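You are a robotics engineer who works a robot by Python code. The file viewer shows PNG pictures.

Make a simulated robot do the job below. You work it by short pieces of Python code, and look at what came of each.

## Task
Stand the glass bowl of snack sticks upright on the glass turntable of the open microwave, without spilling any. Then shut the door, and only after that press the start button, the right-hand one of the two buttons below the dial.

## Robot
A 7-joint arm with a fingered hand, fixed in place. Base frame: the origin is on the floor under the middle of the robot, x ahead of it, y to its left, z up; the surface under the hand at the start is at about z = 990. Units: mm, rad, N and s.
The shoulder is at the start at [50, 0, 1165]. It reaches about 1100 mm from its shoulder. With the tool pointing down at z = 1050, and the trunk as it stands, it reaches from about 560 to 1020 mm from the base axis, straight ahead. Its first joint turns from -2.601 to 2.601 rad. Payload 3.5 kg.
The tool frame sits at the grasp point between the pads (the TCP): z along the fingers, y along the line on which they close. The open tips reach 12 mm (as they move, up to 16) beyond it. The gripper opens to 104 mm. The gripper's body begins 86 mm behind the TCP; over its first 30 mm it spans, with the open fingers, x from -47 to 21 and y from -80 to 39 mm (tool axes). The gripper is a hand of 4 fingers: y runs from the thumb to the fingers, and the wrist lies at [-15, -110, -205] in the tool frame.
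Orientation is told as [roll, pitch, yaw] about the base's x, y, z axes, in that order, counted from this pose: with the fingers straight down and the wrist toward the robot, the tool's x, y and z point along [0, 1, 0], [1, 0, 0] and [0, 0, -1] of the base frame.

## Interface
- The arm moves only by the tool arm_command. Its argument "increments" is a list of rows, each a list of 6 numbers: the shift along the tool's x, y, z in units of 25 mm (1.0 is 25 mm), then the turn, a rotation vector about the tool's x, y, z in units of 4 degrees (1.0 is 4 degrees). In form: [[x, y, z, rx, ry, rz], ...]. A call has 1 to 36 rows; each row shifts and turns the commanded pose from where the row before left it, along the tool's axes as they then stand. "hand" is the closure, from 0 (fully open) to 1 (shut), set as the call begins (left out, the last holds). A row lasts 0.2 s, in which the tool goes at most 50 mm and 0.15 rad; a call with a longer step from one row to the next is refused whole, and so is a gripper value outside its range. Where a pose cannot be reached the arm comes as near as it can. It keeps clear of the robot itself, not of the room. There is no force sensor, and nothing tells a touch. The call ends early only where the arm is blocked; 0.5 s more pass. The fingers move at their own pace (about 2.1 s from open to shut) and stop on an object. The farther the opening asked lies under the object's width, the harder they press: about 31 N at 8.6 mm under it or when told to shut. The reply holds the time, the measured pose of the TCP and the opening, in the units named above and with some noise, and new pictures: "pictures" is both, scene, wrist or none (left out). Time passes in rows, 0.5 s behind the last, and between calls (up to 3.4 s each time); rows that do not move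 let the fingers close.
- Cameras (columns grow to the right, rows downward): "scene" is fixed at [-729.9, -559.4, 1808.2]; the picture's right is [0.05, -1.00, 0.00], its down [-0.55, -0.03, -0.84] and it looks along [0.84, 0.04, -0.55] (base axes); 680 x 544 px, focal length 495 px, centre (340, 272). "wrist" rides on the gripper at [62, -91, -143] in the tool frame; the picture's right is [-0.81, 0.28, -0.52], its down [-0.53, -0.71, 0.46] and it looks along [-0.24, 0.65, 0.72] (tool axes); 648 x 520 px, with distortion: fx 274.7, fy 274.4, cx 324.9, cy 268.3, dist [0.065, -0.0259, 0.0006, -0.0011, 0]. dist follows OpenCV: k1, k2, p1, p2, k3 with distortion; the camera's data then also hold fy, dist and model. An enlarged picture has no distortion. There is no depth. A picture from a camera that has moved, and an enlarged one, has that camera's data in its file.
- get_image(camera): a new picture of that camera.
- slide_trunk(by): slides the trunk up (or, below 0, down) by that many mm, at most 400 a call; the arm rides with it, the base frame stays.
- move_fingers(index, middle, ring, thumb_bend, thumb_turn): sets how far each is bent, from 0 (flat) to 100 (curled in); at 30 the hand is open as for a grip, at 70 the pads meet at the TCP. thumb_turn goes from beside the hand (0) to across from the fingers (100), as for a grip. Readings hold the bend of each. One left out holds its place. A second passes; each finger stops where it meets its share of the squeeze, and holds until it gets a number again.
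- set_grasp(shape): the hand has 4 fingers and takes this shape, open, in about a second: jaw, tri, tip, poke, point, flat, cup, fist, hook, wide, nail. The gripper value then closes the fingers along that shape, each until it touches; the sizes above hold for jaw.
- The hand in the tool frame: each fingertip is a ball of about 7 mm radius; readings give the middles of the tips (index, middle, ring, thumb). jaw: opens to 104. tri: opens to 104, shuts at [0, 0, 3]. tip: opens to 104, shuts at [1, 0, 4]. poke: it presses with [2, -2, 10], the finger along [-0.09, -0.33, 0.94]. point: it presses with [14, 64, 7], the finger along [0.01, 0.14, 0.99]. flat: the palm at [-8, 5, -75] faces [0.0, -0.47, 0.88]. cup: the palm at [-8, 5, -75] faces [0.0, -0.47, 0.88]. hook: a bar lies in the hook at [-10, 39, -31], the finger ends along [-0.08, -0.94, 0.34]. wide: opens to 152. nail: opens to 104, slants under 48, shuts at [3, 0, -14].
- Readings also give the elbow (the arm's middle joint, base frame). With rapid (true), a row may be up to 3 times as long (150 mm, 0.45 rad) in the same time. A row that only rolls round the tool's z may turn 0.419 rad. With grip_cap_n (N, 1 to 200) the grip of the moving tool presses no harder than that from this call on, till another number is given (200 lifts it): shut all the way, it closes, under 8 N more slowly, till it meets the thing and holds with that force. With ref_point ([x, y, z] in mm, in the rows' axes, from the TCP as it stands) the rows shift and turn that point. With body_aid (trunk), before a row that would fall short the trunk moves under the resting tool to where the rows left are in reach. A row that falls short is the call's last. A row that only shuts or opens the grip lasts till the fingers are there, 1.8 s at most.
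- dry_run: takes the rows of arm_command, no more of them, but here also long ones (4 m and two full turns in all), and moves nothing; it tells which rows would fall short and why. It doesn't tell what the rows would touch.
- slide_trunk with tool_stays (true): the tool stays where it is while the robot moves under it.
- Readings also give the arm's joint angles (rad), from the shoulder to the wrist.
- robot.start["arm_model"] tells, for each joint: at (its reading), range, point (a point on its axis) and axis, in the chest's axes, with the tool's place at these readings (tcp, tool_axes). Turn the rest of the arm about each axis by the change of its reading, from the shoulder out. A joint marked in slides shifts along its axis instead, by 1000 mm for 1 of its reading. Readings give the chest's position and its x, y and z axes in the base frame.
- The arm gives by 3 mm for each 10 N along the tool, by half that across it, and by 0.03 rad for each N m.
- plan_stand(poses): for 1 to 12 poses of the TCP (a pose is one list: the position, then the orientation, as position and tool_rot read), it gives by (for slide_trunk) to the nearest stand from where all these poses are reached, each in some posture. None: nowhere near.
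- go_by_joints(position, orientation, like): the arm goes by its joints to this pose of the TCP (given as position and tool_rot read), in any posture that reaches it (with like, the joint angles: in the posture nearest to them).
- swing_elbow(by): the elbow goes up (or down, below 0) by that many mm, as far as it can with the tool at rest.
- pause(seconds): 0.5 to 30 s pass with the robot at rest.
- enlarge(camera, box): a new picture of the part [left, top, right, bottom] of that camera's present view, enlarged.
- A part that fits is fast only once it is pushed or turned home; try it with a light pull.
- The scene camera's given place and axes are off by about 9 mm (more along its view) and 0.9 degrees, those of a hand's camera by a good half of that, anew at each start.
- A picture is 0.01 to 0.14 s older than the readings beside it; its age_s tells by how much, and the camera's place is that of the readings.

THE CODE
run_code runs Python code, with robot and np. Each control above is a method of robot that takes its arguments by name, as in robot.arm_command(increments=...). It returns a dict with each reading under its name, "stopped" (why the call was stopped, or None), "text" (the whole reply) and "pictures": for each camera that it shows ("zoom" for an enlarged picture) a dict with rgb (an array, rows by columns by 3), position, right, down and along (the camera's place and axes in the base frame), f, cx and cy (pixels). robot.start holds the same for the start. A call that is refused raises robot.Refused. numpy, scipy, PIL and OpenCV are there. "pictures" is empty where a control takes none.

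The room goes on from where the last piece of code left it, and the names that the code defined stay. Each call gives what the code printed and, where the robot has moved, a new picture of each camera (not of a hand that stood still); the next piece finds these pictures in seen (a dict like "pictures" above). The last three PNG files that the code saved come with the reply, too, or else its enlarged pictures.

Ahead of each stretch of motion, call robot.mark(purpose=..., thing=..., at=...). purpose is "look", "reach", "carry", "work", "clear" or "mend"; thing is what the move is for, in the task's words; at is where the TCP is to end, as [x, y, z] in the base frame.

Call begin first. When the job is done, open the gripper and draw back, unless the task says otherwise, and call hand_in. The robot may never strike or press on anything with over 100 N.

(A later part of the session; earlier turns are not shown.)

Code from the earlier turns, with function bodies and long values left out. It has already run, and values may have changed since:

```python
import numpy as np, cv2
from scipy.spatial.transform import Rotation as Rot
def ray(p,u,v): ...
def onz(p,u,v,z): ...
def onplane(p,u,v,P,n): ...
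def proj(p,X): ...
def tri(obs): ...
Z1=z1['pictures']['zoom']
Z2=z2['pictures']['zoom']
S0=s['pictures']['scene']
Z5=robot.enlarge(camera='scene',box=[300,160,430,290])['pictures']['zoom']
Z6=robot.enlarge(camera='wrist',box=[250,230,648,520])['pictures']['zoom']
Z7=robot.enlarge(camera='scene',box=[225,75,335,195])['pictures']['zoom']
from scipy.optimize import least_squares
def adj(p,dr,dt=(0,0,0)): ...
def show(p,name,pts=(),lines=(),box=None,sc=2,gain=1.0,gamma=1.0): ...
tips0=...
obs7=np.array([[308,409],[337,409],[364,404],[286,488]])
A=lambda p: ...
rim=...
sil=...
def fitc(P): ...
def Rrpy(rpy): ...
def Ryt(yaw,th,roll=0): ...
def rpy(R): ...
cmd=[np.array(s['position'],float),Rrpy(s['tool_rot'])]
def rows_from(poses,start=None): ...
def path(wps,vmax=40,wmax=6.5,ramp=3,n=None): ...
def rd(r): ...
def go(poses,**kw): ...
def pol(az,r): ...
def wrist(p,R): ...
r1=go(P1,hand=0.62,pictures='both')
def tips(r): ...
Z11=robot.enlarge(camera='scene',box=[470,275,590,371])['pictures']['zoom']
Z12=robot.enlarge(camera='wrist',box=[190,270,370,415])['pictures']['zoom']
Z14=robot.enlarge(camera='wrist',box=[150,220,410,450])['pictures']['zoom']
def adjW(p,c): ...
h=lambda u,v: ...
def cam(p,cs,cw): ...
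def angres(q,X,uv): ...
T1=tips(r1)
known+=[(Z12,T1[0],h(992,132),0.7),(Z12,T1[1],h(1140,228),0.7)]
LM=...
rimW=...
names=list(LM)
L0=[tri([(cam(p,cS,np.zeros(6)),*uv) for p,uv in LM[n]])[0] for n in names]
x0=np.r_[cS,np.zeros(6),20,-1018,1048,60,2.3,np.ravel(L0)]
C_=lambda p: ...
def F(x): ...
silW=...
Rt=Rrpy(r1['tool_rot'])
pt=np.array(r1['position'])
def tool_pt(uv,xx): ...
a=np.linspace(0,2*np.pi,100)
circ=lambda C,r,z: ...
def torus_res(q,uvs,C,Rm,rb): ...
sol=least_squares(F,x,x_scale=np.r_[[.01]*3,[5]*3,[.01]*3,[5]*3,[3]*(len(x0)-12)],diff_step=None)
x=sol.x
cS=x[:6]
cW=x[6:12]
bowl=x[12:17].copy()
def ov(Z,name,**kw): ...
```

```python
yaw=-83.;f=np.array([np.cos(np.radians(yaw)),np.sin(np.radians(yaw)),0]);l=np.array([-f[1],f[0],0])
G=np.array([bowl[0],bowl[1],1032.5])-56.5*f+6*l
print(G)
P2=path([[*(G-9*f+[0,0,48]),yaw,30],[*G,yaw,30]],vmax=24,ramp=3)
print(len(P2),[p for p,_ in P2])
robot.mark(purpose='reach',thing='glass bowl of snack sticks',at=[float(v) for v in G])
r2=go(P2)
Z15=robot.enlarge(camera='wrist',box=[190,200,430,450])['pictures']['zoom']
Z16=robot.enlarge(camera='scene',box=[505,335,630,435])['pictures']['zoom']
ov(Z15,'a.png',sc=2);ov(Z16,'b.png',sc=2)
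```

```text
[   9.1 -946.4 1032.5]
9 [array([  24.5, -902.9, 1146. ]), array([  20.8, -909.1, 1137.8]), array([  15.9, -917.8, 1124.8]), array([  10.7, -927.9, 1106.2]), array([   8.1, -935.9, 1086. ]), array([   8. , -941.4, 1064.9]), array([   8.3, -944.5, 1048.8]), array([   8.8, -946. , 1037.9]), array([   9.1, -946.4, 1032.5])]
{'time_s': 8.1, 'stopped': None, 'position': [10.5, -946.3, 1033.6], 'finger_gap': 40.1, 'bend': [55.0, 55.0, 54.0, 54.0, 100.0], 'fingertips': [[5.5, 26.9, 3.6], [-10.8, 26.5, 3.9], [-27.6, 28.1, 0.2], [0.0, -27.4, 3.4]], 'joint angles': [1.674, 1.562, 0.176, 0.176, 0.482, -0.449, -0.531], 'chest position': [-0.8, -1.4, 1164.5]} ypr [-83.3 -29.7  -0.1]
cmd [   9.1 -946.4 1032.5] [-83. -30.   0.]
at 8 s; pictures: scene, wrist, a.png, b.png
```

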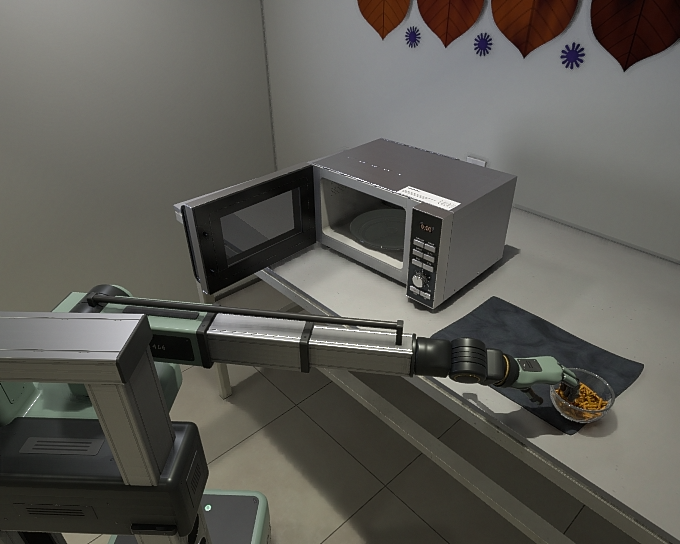

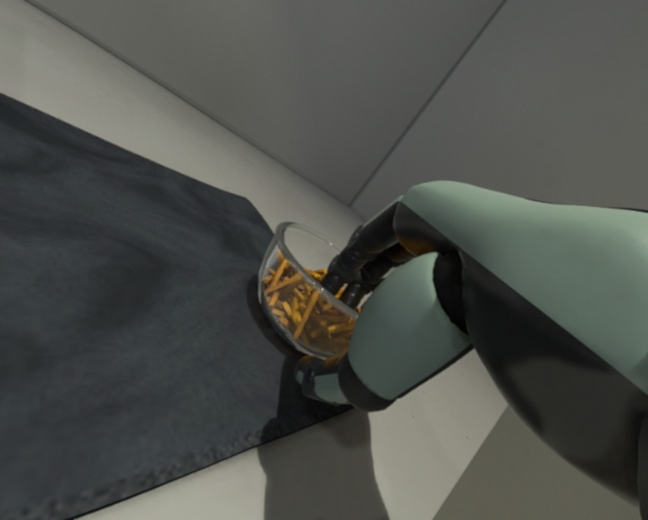

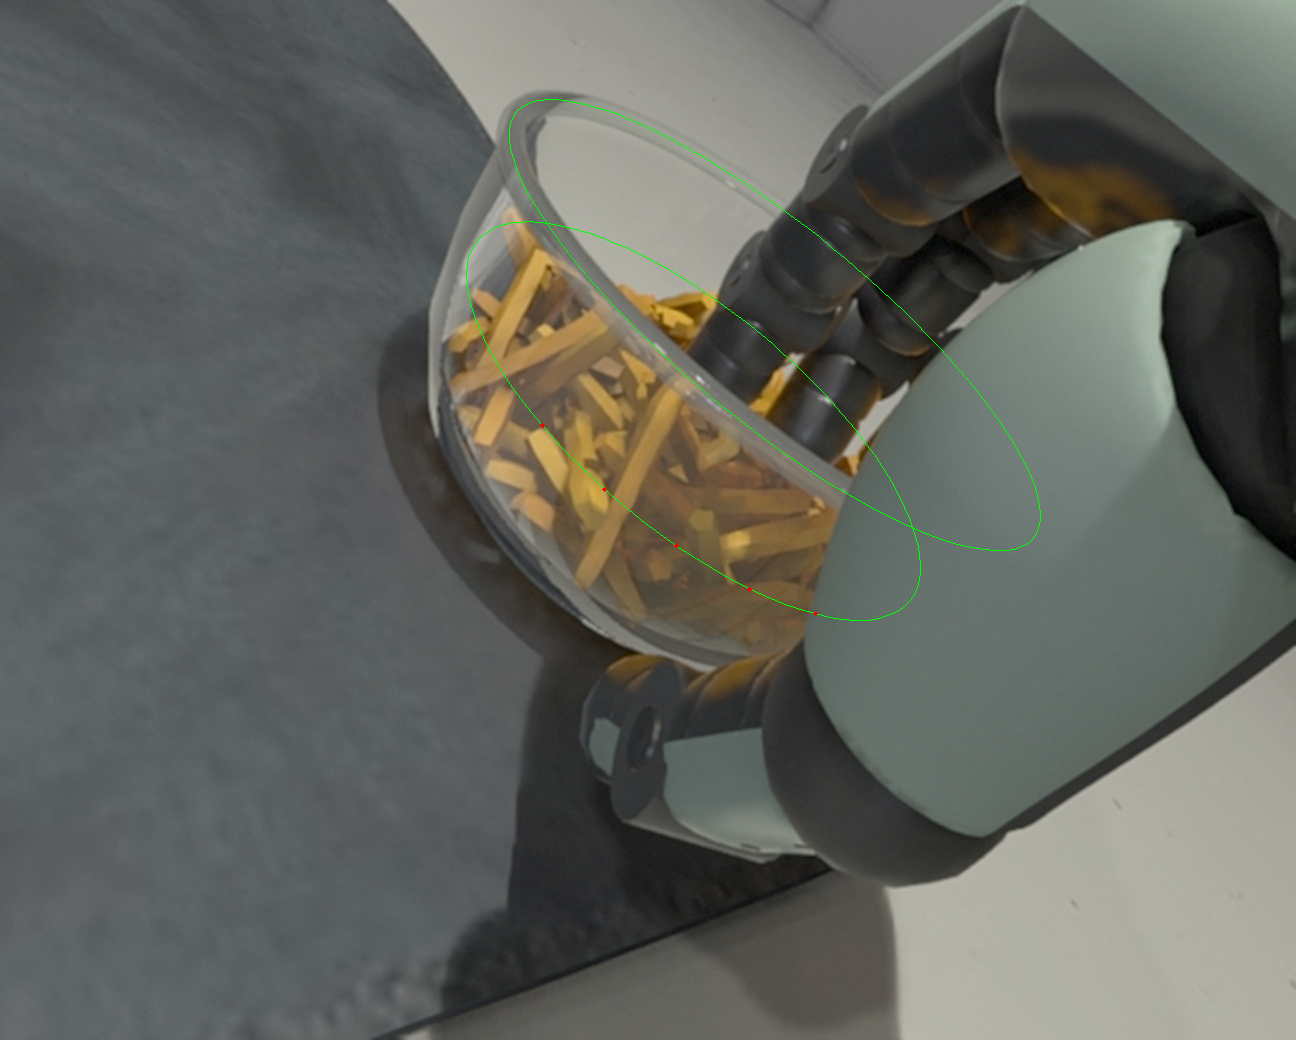

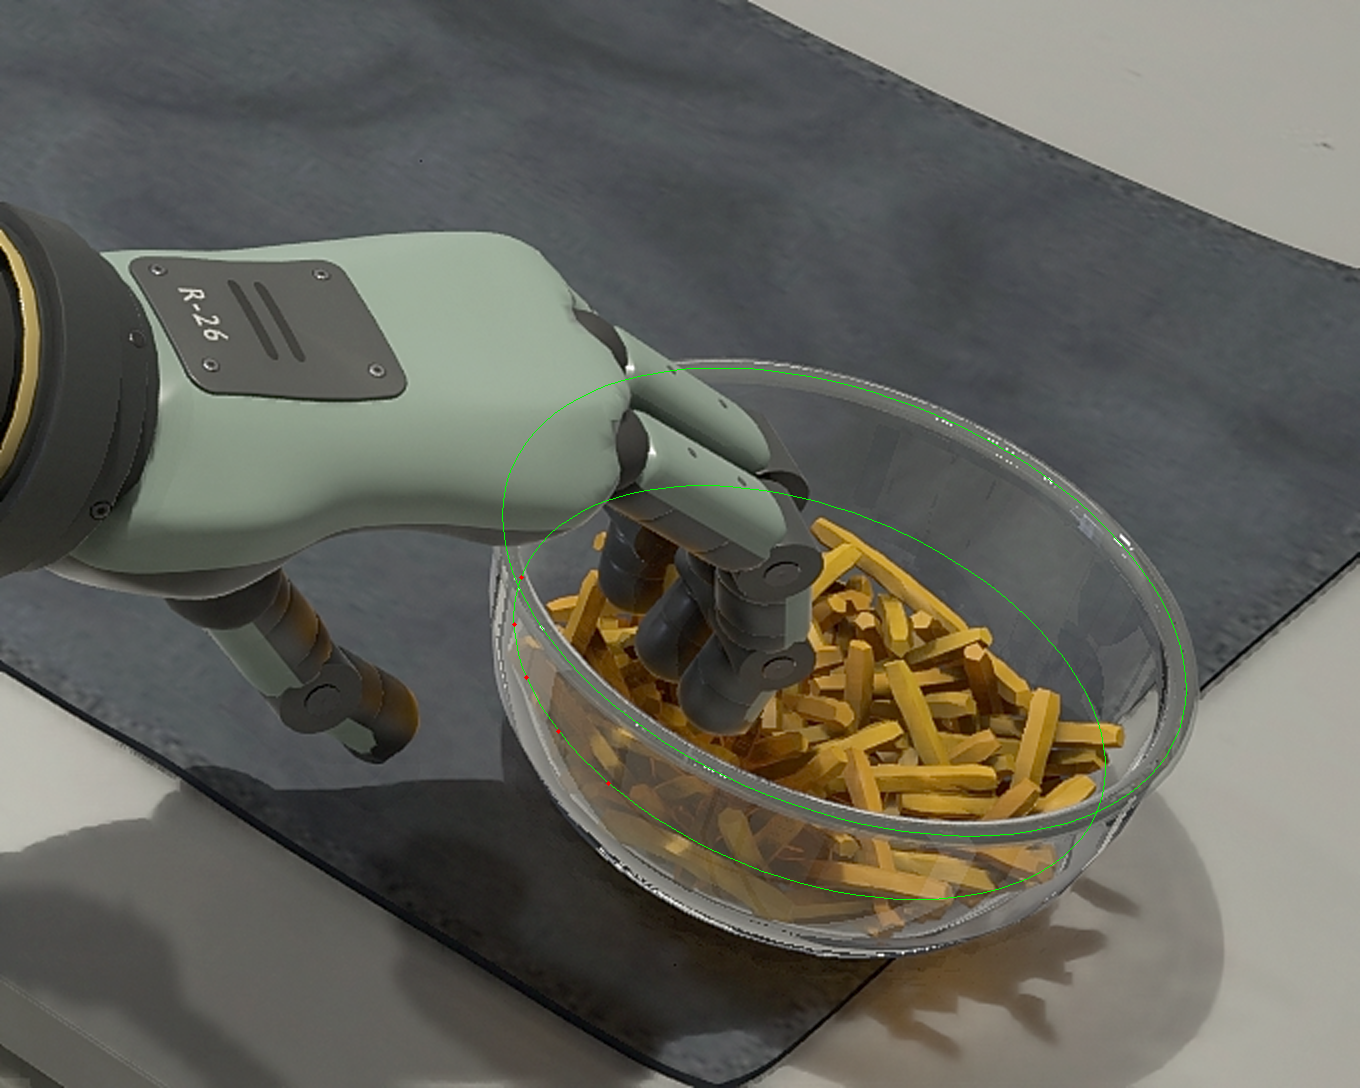

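```python
G2=G+[0,0,-2]
r3=go([(G2,cmd[1])]*6,hand=1.0)
print(tips(r3))
Z15=robot.enlarge(camera='wrist',box=[190,200,430,450])['pictures']['zoom']
Z16=robot.enlarge(camera='scene',box=[505,335,630,435])['pictures']['zoom']
ov(Z15,'a.png',sc=2);ov(Z16,'b.png',sc=2)
```

```text
{'time_s': 9.9, 'stopped': None, 'position': [8.7, -945.5, 1031.4], 'finger_gap': 0.0, 'bend': [70.0, 70.0, 64.0, 68.0, 100.0], 'fingertips': [[6.2, 5.0, 3.5], [-11.3, 3.6, 4.2], [-27.3, 14.9, -0.4], [0.3, -12.5, 3.5]], 'joint angles': [1.676, 1.56, 0.178, 0.178, 0.485, -0.449, -0.534], 'chest position': [-0.8, -1.3, 1164.5]} ypr [-83.3 -29.7  -0.1]
cmd [   9.1 -946.4 1030.5] [-83. -30.   0.]
[[  15.6 -950.8 1030.8]
 [  -1.9 -952.  1029.5]
 [ -16.9 -961.4 1039.1]
 [   7.9 -936.4 1022.2]]
at 12 s; pictures: scene, wrist, a.png, b.png
```

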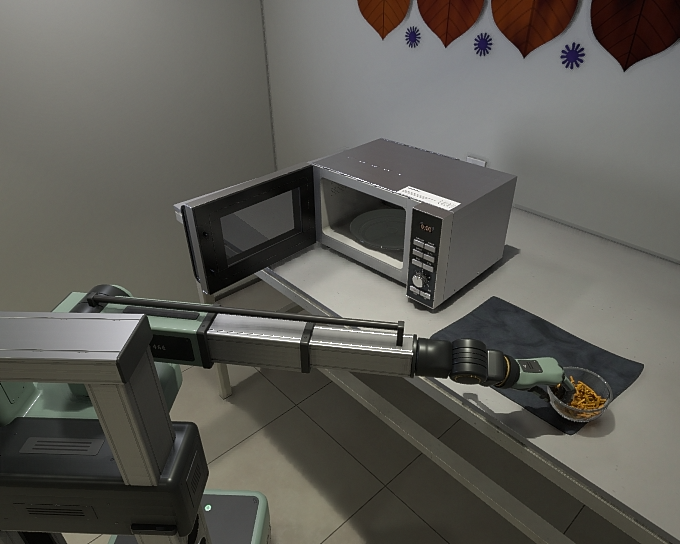

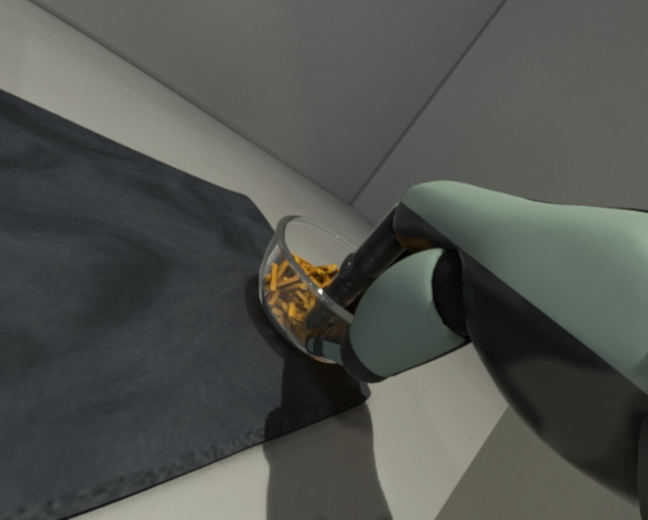

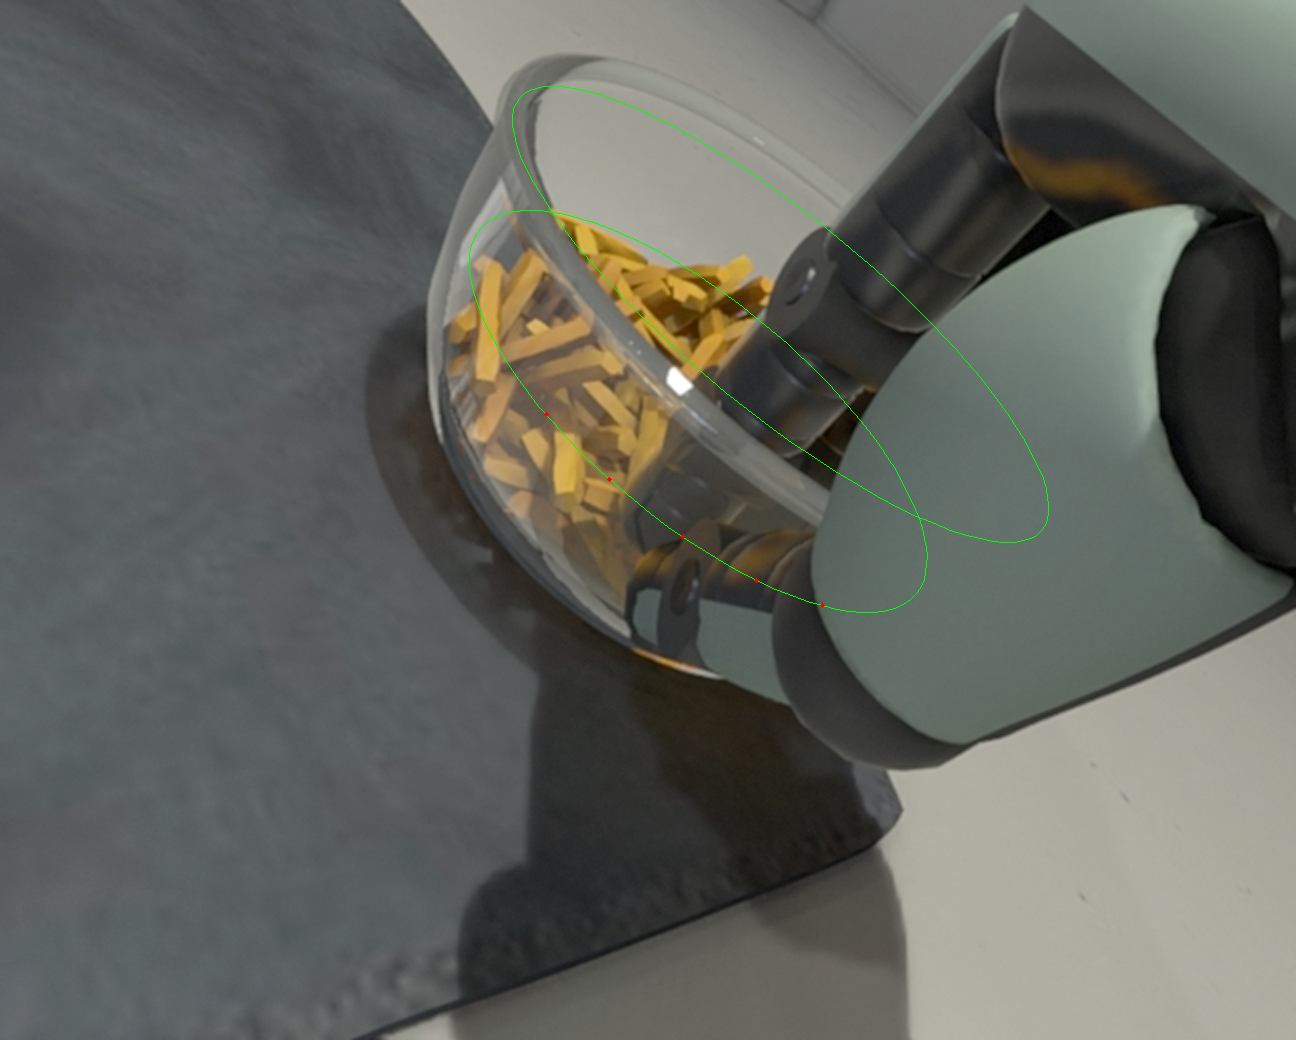

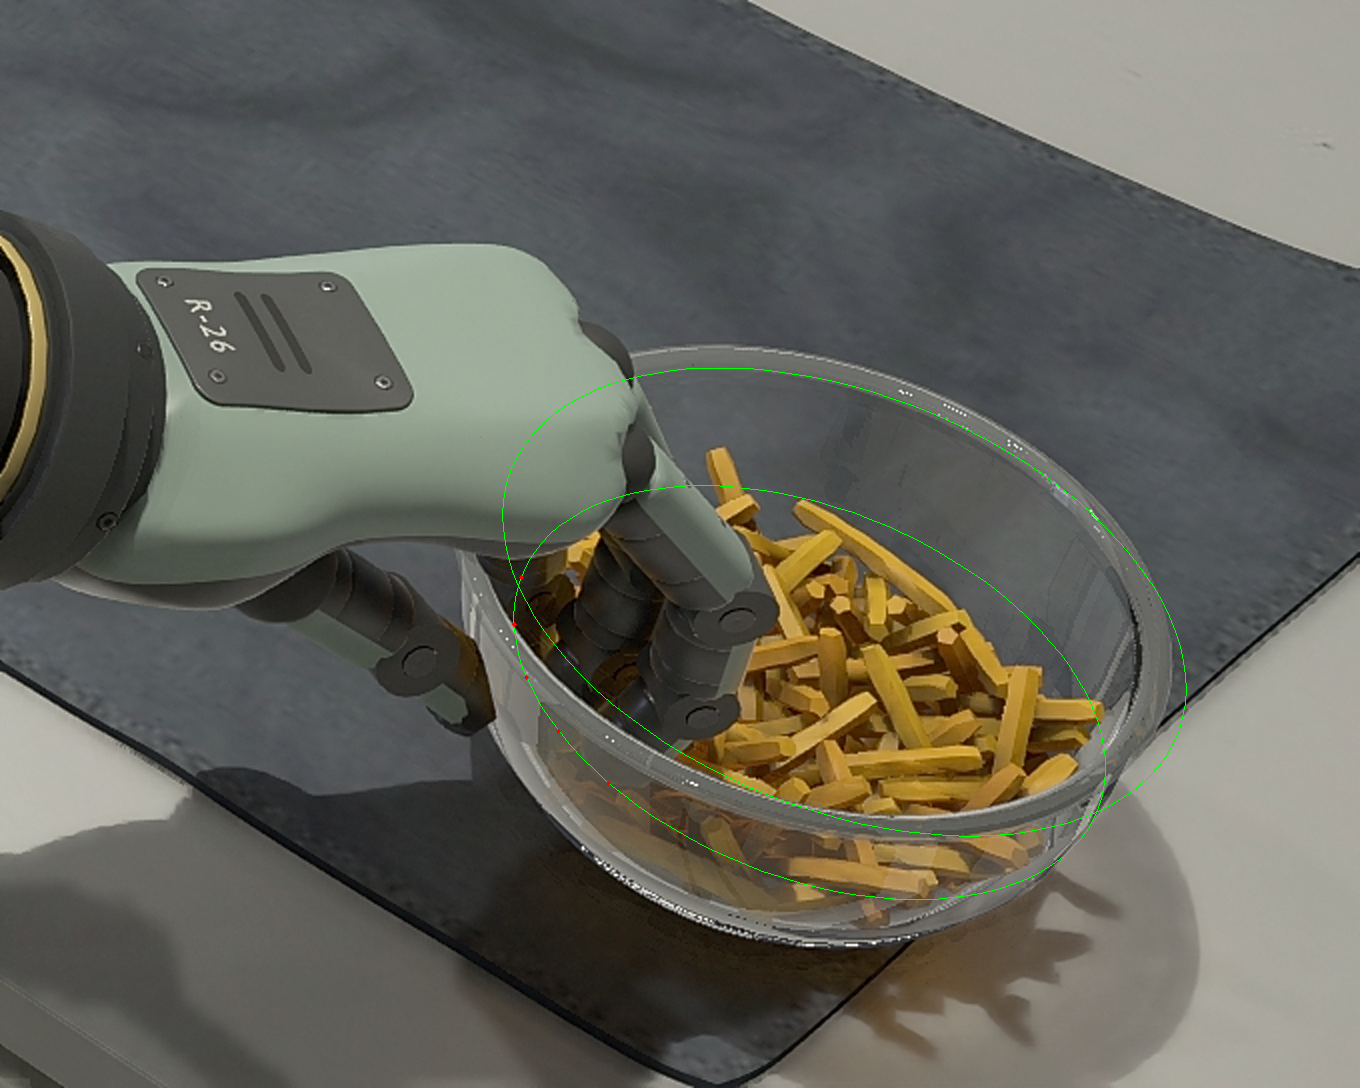

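```python
robot.mark(purpose='carry',thing='glass bowl of snack sticks',at=[625,-605,1108])
P3=path([[*(G2-4*f+[0,0,32]),yaw,30]],vmax=8,ramp=2)
r4=go(P3)
Z15=robot.enlarge(camera='wrist',box=[190,200,430,450])['pictures']['zoom']
Z16=robot.enlarge(camera='scene',box=[505,330,630,430])['pictures']['zoom']
show(Z15,'a.png',gamma=.7);show(Z16,'b.png',gamma=.7)
```

```text
{'time_s': 14.4, 'stopped': None, 'position': [6.4, -943.7, 1062.9], 'finger_gap': 0.0, 'bend': [70.0, 71.0, 69.0, 68.0, 100.0], 'fingertips': [[6.6, 2.0, 3.8], [-10.3, 2.2, 5.0], [-27.5, 9.5, -0.9], [1.3, -9.8, 3.0]], 'joint angles': [1.677, 1.6, 0.176, 0.176, 0.452, -0.485, -0.497], 'chest position': [-0.8, -1.7, 1164.5]} ypr [-83.3 -29.7   0.1]
cmd [   8.6 -942.5 1062.5] [-83. -30.   0.]
at 16 s; pictures: scene, wrist, a.png, b.png
```

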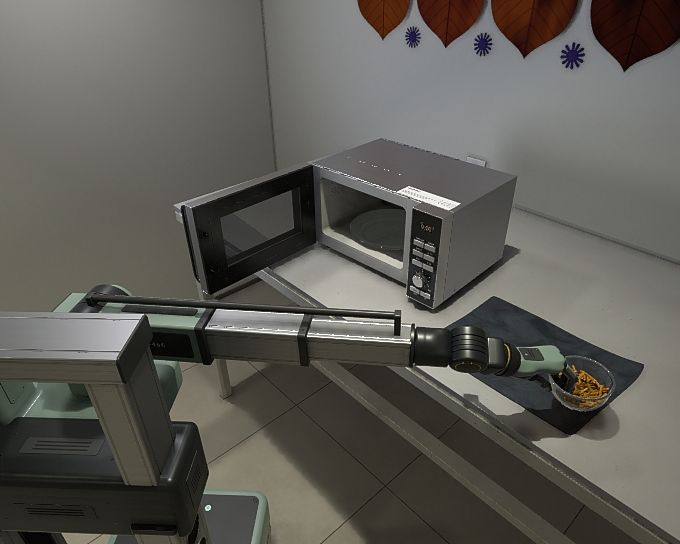

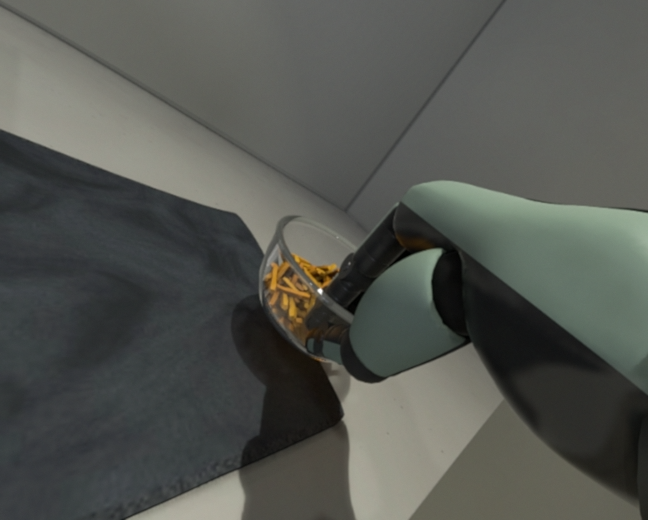

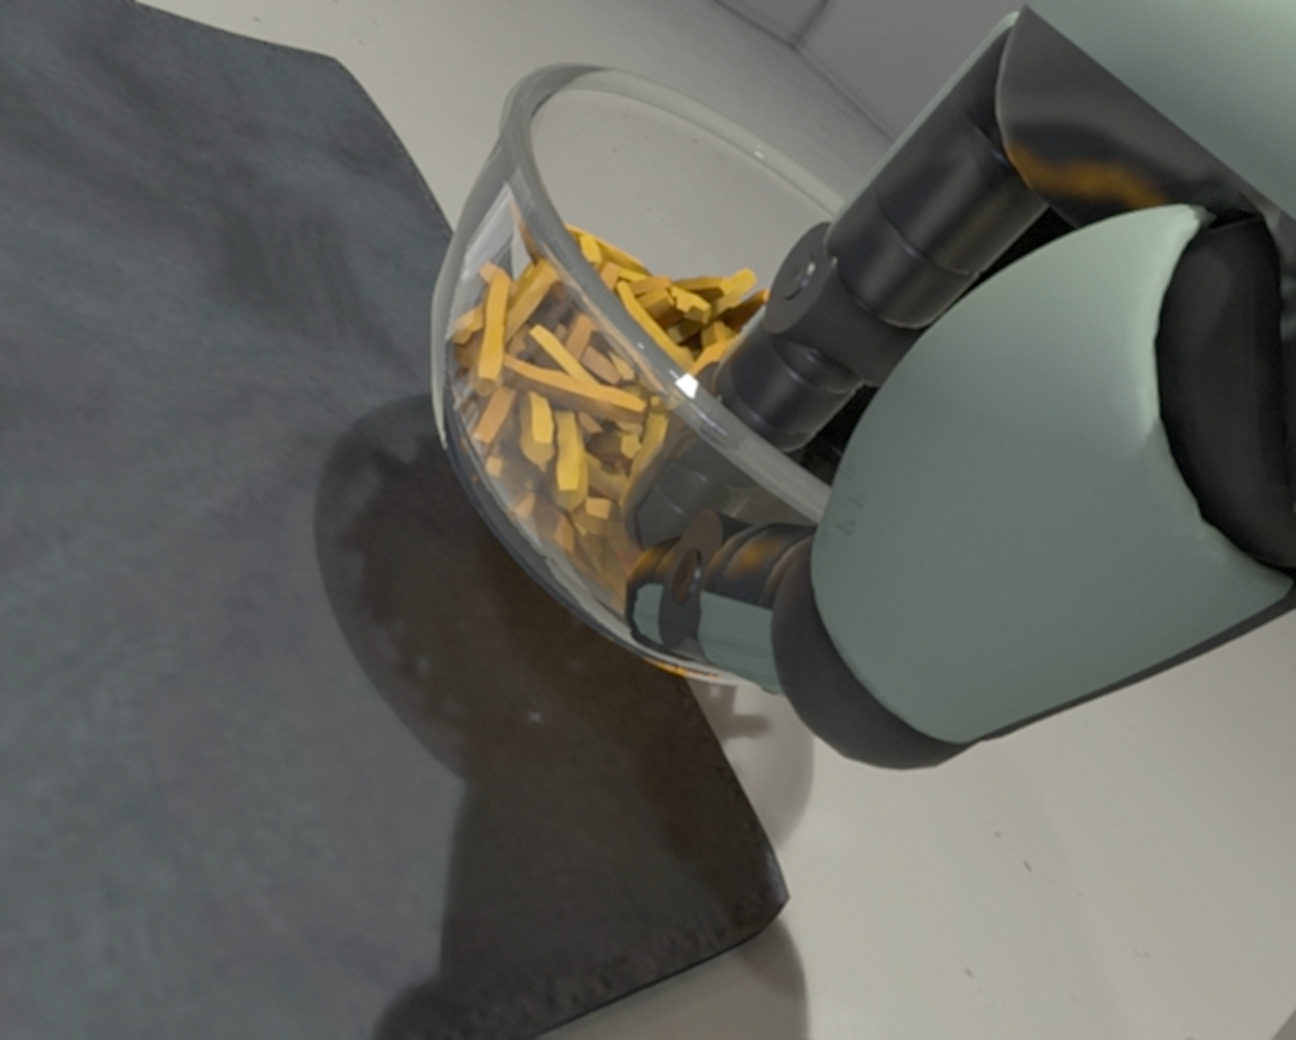

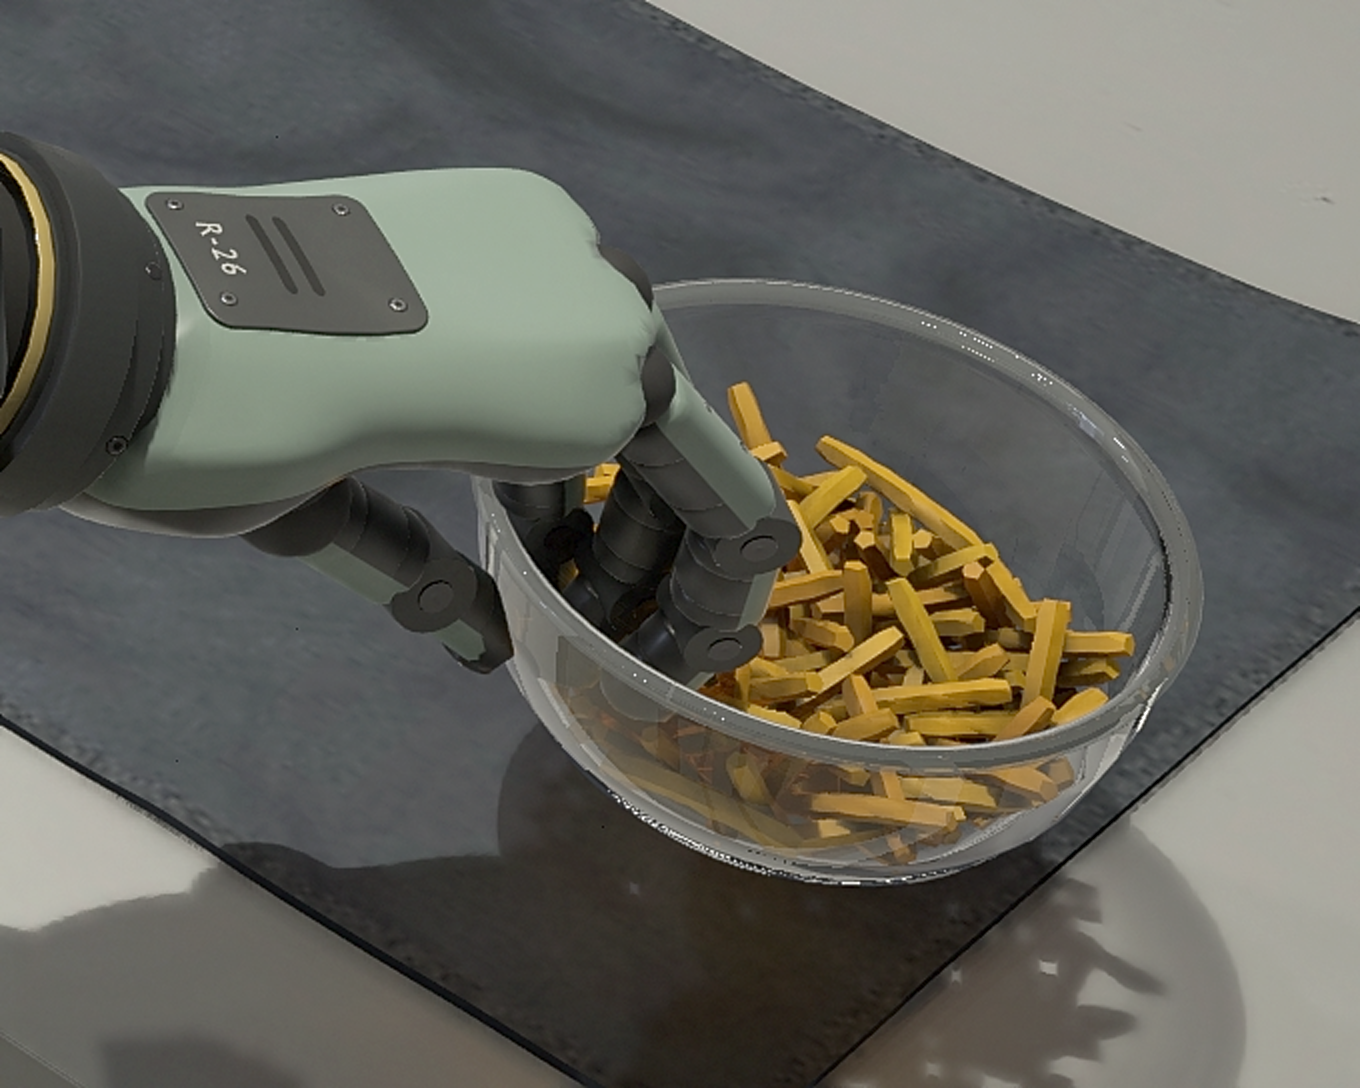

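```python
def basis(ax,ay):
    return Rot.from_rotvec([ax,ay,0]).as_matrix()
def ring_res(q,uvs,C,B,Rm=59.1,rb=2.0):
    a=np.linspace(0,2*np.pi,1440);P=C+Rm*(np.outer(np.cos(a),B[:,0])+np.outer(np.sin(a),B[:,1]));out=[]
    for uv in uvs:
        o,d=ray(q,*uv);E=P-o;X=o+d*((C-o)@B[:,2])/(d@B[:,2]);sg=np.sign(np.linalg.norm(X-C)-Rm)
        out.append(sg*np.linalg.norm(E-np.outer(E@d,d),axis=1).min()-rb)
    return np.array(out)
def fitbowl(obs,C0):
    r=least_squares(lambda y:np.concatenate([ring_res(C_(Z),[h(*q) for q in pts],y[:3],basis(*y[3:])) for Z,pts in obs]),[*C0,0.001,0.001],x_scale=[1,1,1,.02,.02])
    return r.x[:3],basis(*r.x[3:]),r.fun.std()
oS=[(660,284),(750,278),(850,292),(950,322),(1050,372),(1130,440),(1185,520),(1204,595),(1190,665),(1140,718),(1060,755),(940,771),(820,755),(700,718),(600,660),(520,585),(482,510)]
oW=[(503,110),(520,78),(565,62),(630,72),(700,100),(770,142),(835,192),(800,508),(720,448),(640,372),(570,290),(520,205)]
Cb,Bb,e=fitbowl([(Z16,oS),(Z15,oW)],[10,-997,1082]);print(Cb,Bb[:,2]*100,e)
Rt=Rrpy(r4['tool_rot']);pt=np.array(r4['position'])
cb_t=Rt.T@(Cb-pt);nb_t=Rt.T@Bb[:,2];print('in tool',cb_t,nb_t*100,'tilt fwd',np.degrees(np.arcsin(Bb[:,2]@f)),'left',np.degrees(np.arcsin(Bb[:,2]@l)))
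Z17=robot.enlarge(camera='scene',box=[305,160,420,252])['pictures']['zoom']
Z18=robot.enlarge(camera='scene',box=[330,195,445,287])['pictures']['zoom']
Z19=robot.enlarge(camera='scene',box=[370,235,485,327])['pictures']['zoom']
show(Z17,'a.png',gamma=.55);show(Z18,'b.png',gamma=.55);show(Z19,'c.png',gamma=.6)
```

```text
[   7.8 -992.4 1083.9] [-0.8  8.  99.7] 0.5422080052834264
in tool [-4.4 52.6  5.8] [  0.3  42.4 -90.6] tilt fwd -4.614800471286787 left 0.11812886105025487
at 22 s; pictures: a.png, b.png, c.png
```

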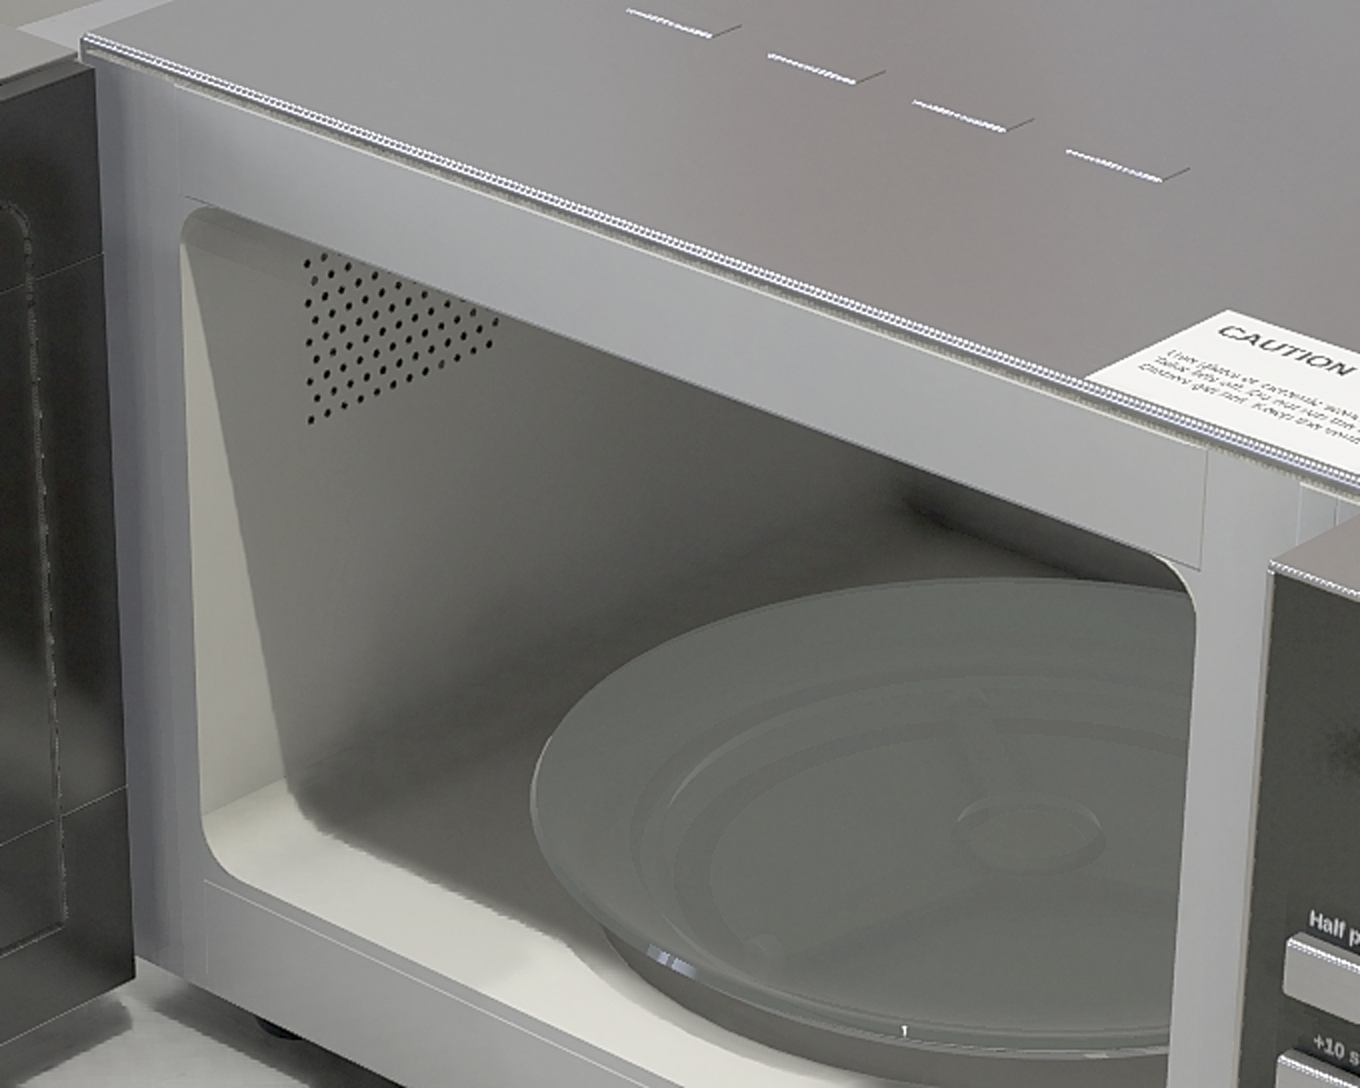

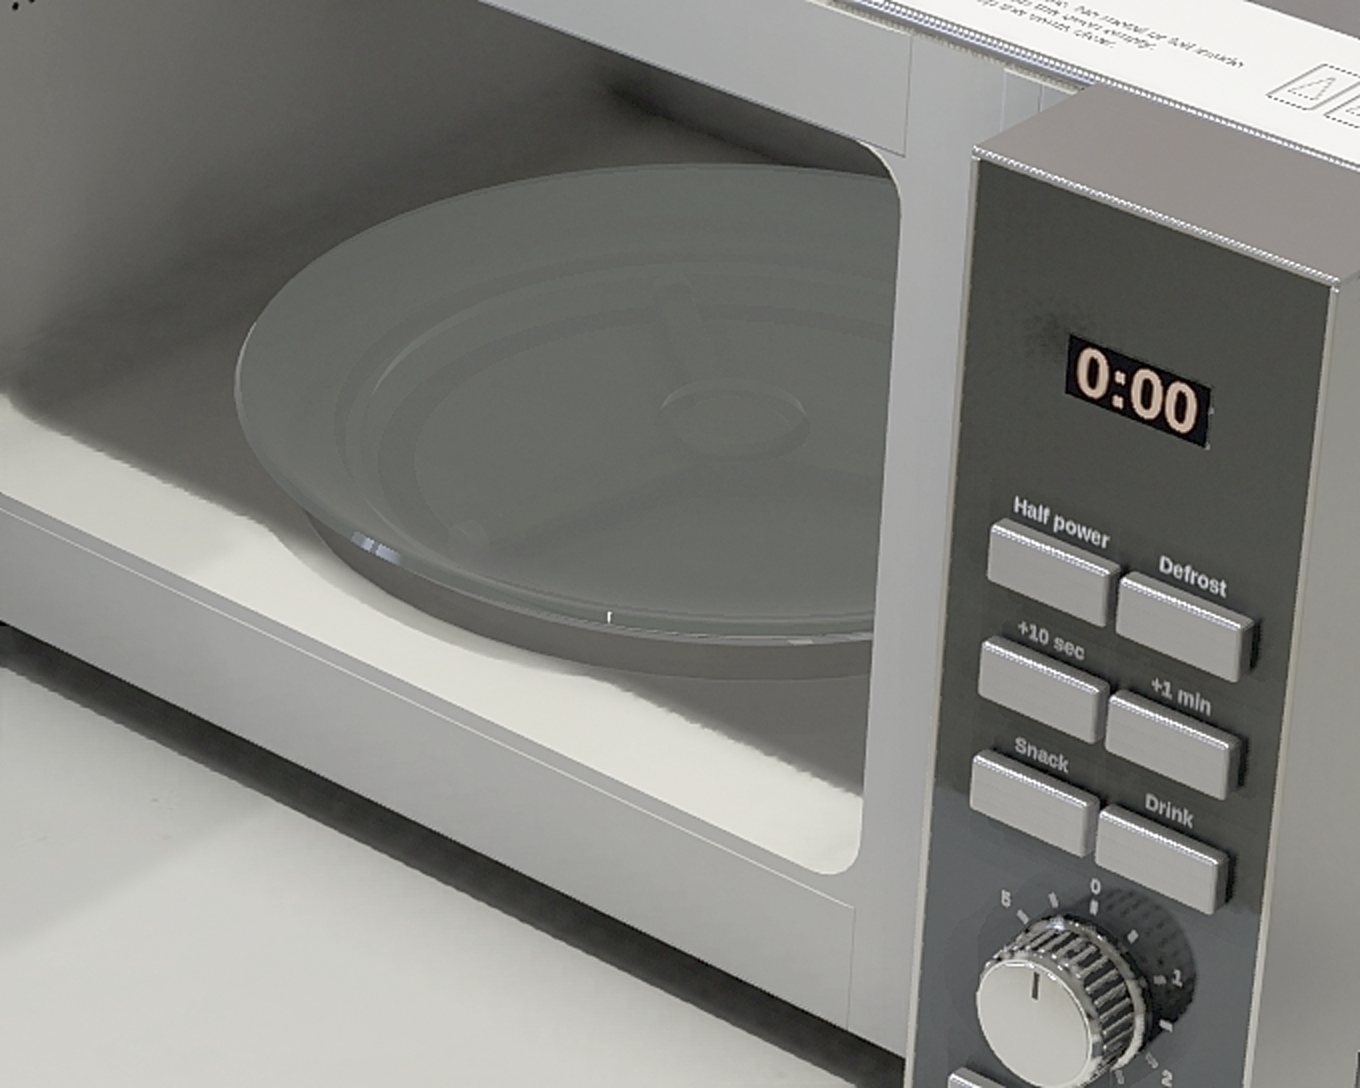

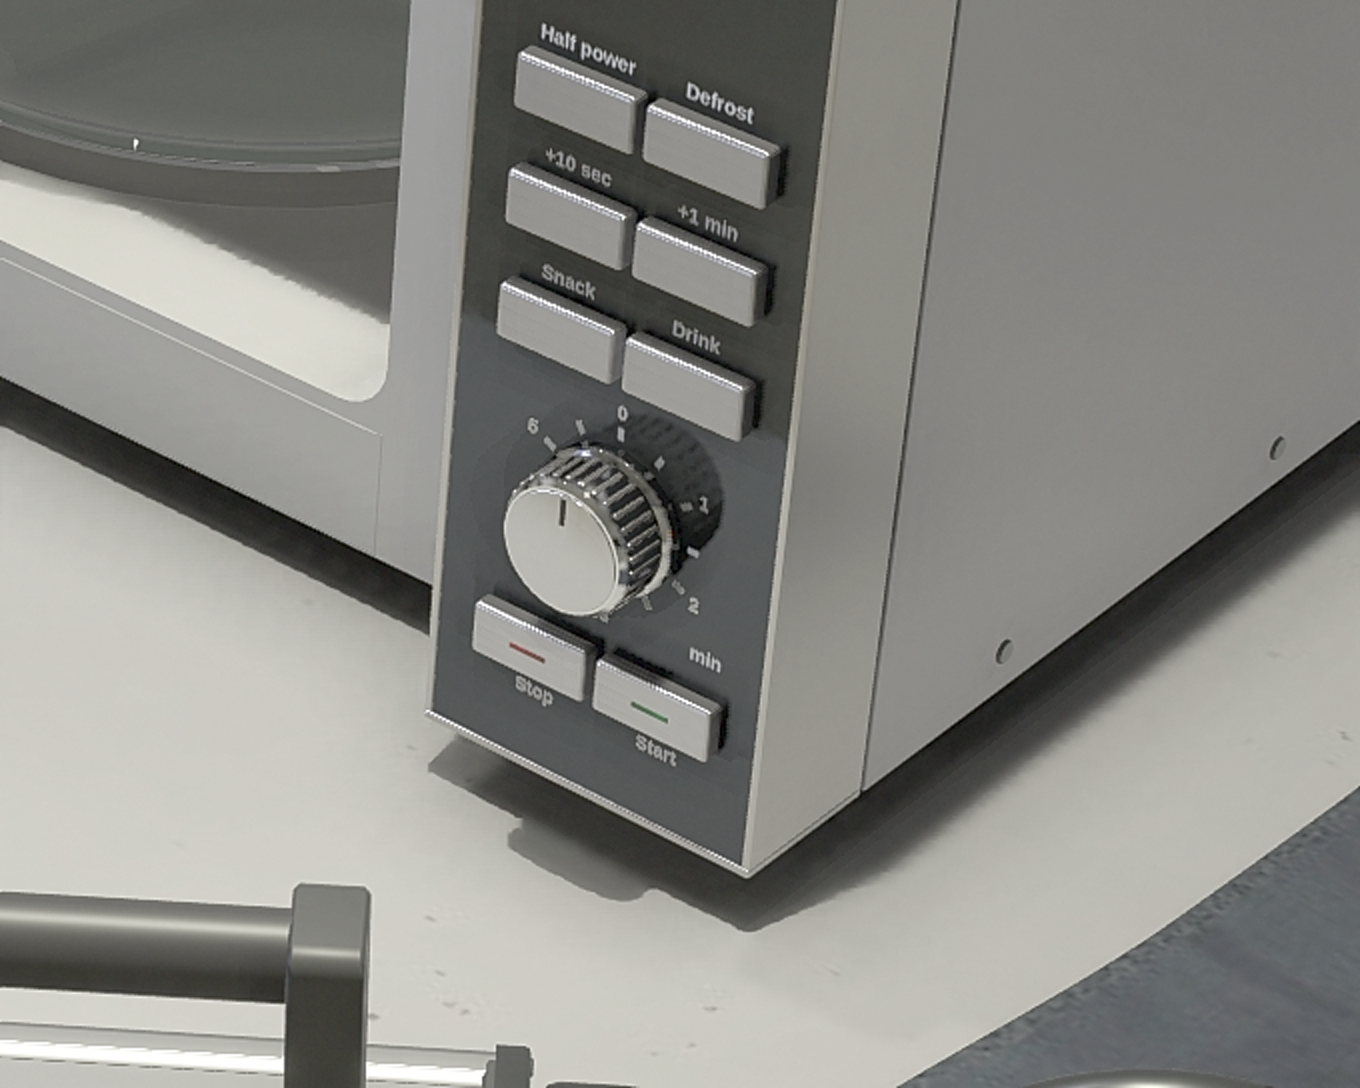

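```python
# microwave frame: origin front-left of the frame face, a to the right along the face, b into the cavity
def MW(m):
    ps=m[2];n=np.array([np.cos(ps),np.sin(ps),0]);rr=np.array([n[1],-n[0],0]);O=np.array([m[0],m[1],0])
    return lambda a_,b_,z_:O+a_*rr+b_*n+np.array([0,0,z_])
# params: ox,oy,psi,W,D,zt,zb,ca0,ca1,cz0,cz1,pa0,pd,ta,tb,tz,tr
m0=np.array([688,-398,np.radians(-41),490,320,1274,1002,30,355,1048,1238,400,42,192,160,1070,135])
def mpts(m):
    M=MW(m);W,D,zt,zb,ca0,ca1,cz0,cz1,pa0,pd,ta,tb,tz,tr=m[3:]
    return [(Z17,M(0,0,zt),h(85,36)),(Z2,M(W,0,zt),(459,252)),(Z2,M(W,D,zt),(632,153)),(Z2,M(0,D,zt),(260,50)),
     (Z18,M(pa0,-pd,zt),h(975,152)),(Z18,M(W,-pd,zt),h(1337,287)),(Z19,M(pa0,-pd,zb),h(427,714)),(Z19,M(W,-pd,zb),h(746,878)),(Z19,M(W,0,zb),h(863,793)),(Z2,M(W,D,zb),(591,375)),
     (Z17,M(ca0,0,cz1),h(180,197)),(Z17,M(ca1,0,cz1),h(1198,572)),(Z17,M(ca0,0,cz0),h(204,864)),(Z18,M(ca1,0,cz0),h(857,890)),(Z18,M(ca1,0,zb),h(849,1030)),(Z17,M(ca0,0,zb),h(206,984)),
     (Z6,M(ca1,0,cz1),h(918,979)),(Z6,M(ca1,0,cz0),h(507,905)),(Z6,M(ca0,0,cz0),h(238,298)),(Z6,M(pa0,0,zb),h(498,1001))]
ttS=[h(*q) for q in [(530,800),(560,720),(650,648),(800,597),(1000,577),(1190,593),(570,880),(680,978),(850,1037),(1000,1058),(1165,1055)]]
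ttW=[h(*q) for q in [(690,570),(680,640),(645,695),(585,713),(520,690),(460,640)]]
nx=len(x)
def F2(y):
    xx=y[:nx];m=y[nx:];cs,cw=xx[:6],xx[6:12];r=[F(xx)]
    for p,X,uv in mpts(m): r.append(angres(cam(p,cs,cw),X,uv)/1.5)
    Ct=MW(m)(m[13],m[14],m[15])
    r.append(torus_res(cam(Z17,cs,cw),ttS,Ct,m[16],2.)/1.0);r.append(torus_res(cam(Z6,cs,cw),ttW,Ct,m[16],2.)/1.5)
    r.append([(m[13]-(m[7]+m[8])/2)/2,(xx[17+14]-m[5])/1])
    return np.concatenate(r)
y0=np.r_[x,m0];sc=np.r_[[.01]*3,[5]*3,[.01]*3,[5]*3,[3]*(nx-12),3,3,.01,[3]*14]
sol=least_squares(F2,y0,x_scale=sc,loss='soft_l1')
y=sol.x;m=y[nx:];print(sol.cost,y[:3]*57.3,y[3:6],y[6:9]*57.3,y[9:12],y[12:17],y[17:nx].reshape(-1,3))
print(dict(zip('ox oy psi W D zt zb ca0 ca1 cz0 cz1 pa0 pd ta tb tz tr'.split(),np.round(m,2))),np.degrees(m[2]))
print(np.round([np.linalg.norm(angres(cam(p,y[:6],y[6:12]),X,uv)) for p,X,uv in mpts(m)],1))
M=MW(m);print('turntable',M(m[13],m[14],m[15]))
q=cam(Z17,y[:6],y[6:12])
Ct=M(m[13],m[14],m[15])
for uv in [(1028,835),(1028,826)]:
    o,d=ray(q,*h(*uv));t=((Ct-o)[:2]@d[:2])/(d[:2]@d[:2]);print('hub',o+t*d)
```

```text
15.347976020112311 [ 0.8 -0.4 -0.2] [-1.6  7.1 -3.2] [ 0.  -0.1 -0.6] [ 0.5  1.5 14.3] [    9.9 -1003.3  1048.6    59.2     2. ] [[  177.6 -1200.2   988.5]
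 [  208.3 -1195.    988.5]
 [  150.7 -1208.6   991. ]
 [  -58.8  -971.5   991.4]
 [  483.7  -640.   1273.3]
 [  518.8  -671.6  1273.4]
 [  679.1  -400.6  1013. ]]
{'ox': np.float64(697.54), 'oy': np.float64(-395.71), 'psi': np.float64(-0.73), 'W': np.float64(502.98), 'D': np.float64(316.63), 'zt': np.float64(1272.96), 'zb': np.float64(1006.42), 'ca0': np.float64(32.68), 'ca1': np.float64(361.0), 'cz0': np.float64(1045.66), 'cz1': np.float64(1237.94), 'pa0': np.float64(411.88), 'pd': np.float64(44.41), 'ta': np.float64(196.75), 'tb': np.float64(155.8), 'tz': np.float64(1063.52), 'tr': np.float64(134.96)} -41.88416984637773
[0.5 0.7 0.7 0.3 0.5 0.5 0.5 0.3 0.3 0.8 0.2 1.1 0.6 0.7 0.8 1.1 1.  0.6
 0.9 1. ]
turntable [ 682.2 -646.2 1063.5]
hub [ 682.3 -644.2 1052.8]
hub [ 682.3 -644.1 1055.5]
at 22 s; pictures: none, as the robot has not moved
```

```python
cS=y[:6];cW=y[6:12]
psi=np.degrees(m[2]);nM=np.array([np.cos(m[2]),np.sin(m[2]),0]);rM=np.array([nM[1],-nM[0],0]);OM=np.array([m[0],m[1],0])
toM=lambda X:np.array([(X-OM)@rM,(X-OM)@nM,X[2]])
P4=path([[*M(720,-195,1118),-68,30],[*M(480,-215,1135),-51,30],[*M(300,-185,1130),-43,30],[*M(196,-118,1120),psi,30]],vmax=32,wmax=4,ramp=4)
print(len(P4))
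for p,R in P4[::2]: print(toM(p),'bowl',toM(p+R@cb_t),round(np.linalg.norm(wrist(p,R)-[50,0,1165])))
d=robot.dry_run(increments=rows_from(P4));print(d['text'])
if 'every row is in reach' in d['text']:
    robot.mark(purpose='carry',thing='glass bowl of snack sticks',at=[float(v) for v in M(192,97,1101)])
    r5=go(P4)
    Z20=robot.enlarge(camera='wrist',box=[120,120,480,460])['pictures']['zoom']
    Z21=robot.enlarge(camera='scene',box=[270,180,420,300])['pictures']['zoom']
    def mwlines(q):
        cav=np.array([M(m[7],0,m[9]),M(m[8],0,m[9]),M(m[8],0,m[10]),M(m[7],0,m[10]),M(m[7],0,m[9])])
        cav=np.concatenate([np.linspace(u,v,20) for u,v in zip(cav[:-1],cav[1:])])
        return [proj(q,cav),proj(q,circ(Ct,m[16]+2,m[15]))]
    def bowlline(q,r):
        R=Rrpy(r['tool_rot']);C=np.array(r['position'])+R@cb_t;n=R@nb_t;e1=np.cross(n,[1,0,0]);e1/=np.linalg.norm(e1);e2=np.cross(n,e1)
        return [proj(q,C+59.1*(np.outer(np.cos(a),e1)+np.outer(np.sin(a),e2)))]
    show(Z20,'a.png',lines=mwlines(C_(Z20))+bowlline(C_(Z20),r5),gamma=.6);show(Z21,'b.png',lines=mwlines(C_(Z21))+bowlline(C_(Z21),r5),gamma=.6)
```

```text
27
[ 861.8 -150.1 1065.2] bowl [ 896.7 -116.1 1086.5] 748
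[ 835.7 -160.5 1078.4] bowl [ 868.7 -124.8 1099.7] 724
[ 786.9 -177.3 1100.1] bowl [ 816.5 -138.7 1121.4] 684
[ 729.1 -192.9 1116.6] bowl [ 754.9 -151.7 1137.9] 639
[ 668.5 -204.7 1124.1] bowl [ 690.6 -161.4 1145.4] 594
[ 607.  -212.2 1129.8] bowl [ 625.5 -167.2 1151.1] 552
[ 545.  -215.6 1133.5] bowl [ 560.1 -169.4 1154.8] 513
[ 482.8 -215.1 1135. ] bowl [ 494.9 -168.  1156.3] 477
[ 420.7 -211.7 1134.3] bowl [ 430.  -163.9 1155.6] 446
[ 359.  -203.6 1132.5] bowl [ 365.9 -155.5 1153.8] 422
[ 299.9 -185.  1130. ] bowl [ 305.2 -136.6 1151.3] 412
[ 245.5 -155.1 1125.8] bowl [ 250.2 -106.7 1147.1] 420
[ 210.2 -130.  1121.8] bowl [ 214.6  -81.5 1143.1] 435
[ 196. -118. 1120.] bowl [ 200.4  -69.6 1141.3] 444
every row is in reach
fingertips at the last pose, as now bent (base frame): [[486.0, -461.0, 1118.0], [475.0, -473.0, 1117.0], [467.0, -489.0, 1126.0], [474.0, -458.0, 1113.0]]
{'time_s': 32.9, 'stopped': None, 'position': [480.4, -460.5, 1120.5], 'finger_gap': 0.0, 'bend': [70.0, 71.0, 69.0, 68.0, 100.0], 'fingertips': [[6.6, 2.0, 3.8], [-10.3, 2.2, 5.0], [-27.5, 9.5, -0.9], [1.3, -9.8, 3.0]], 'joint angles': [0.894, 1.751, 0.021, 0.021, 0.257, -0.606, -0.274], 'chest position': [-0.7, -1.0, 1164.2]} ypr [-42.2 -29.9   0.1]
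cmd [ 478.8 -462.8 1120. ] [-41.9 -30.   -0. ]
at 35 s; pictures: scene, wrist, a.png, b.png
```

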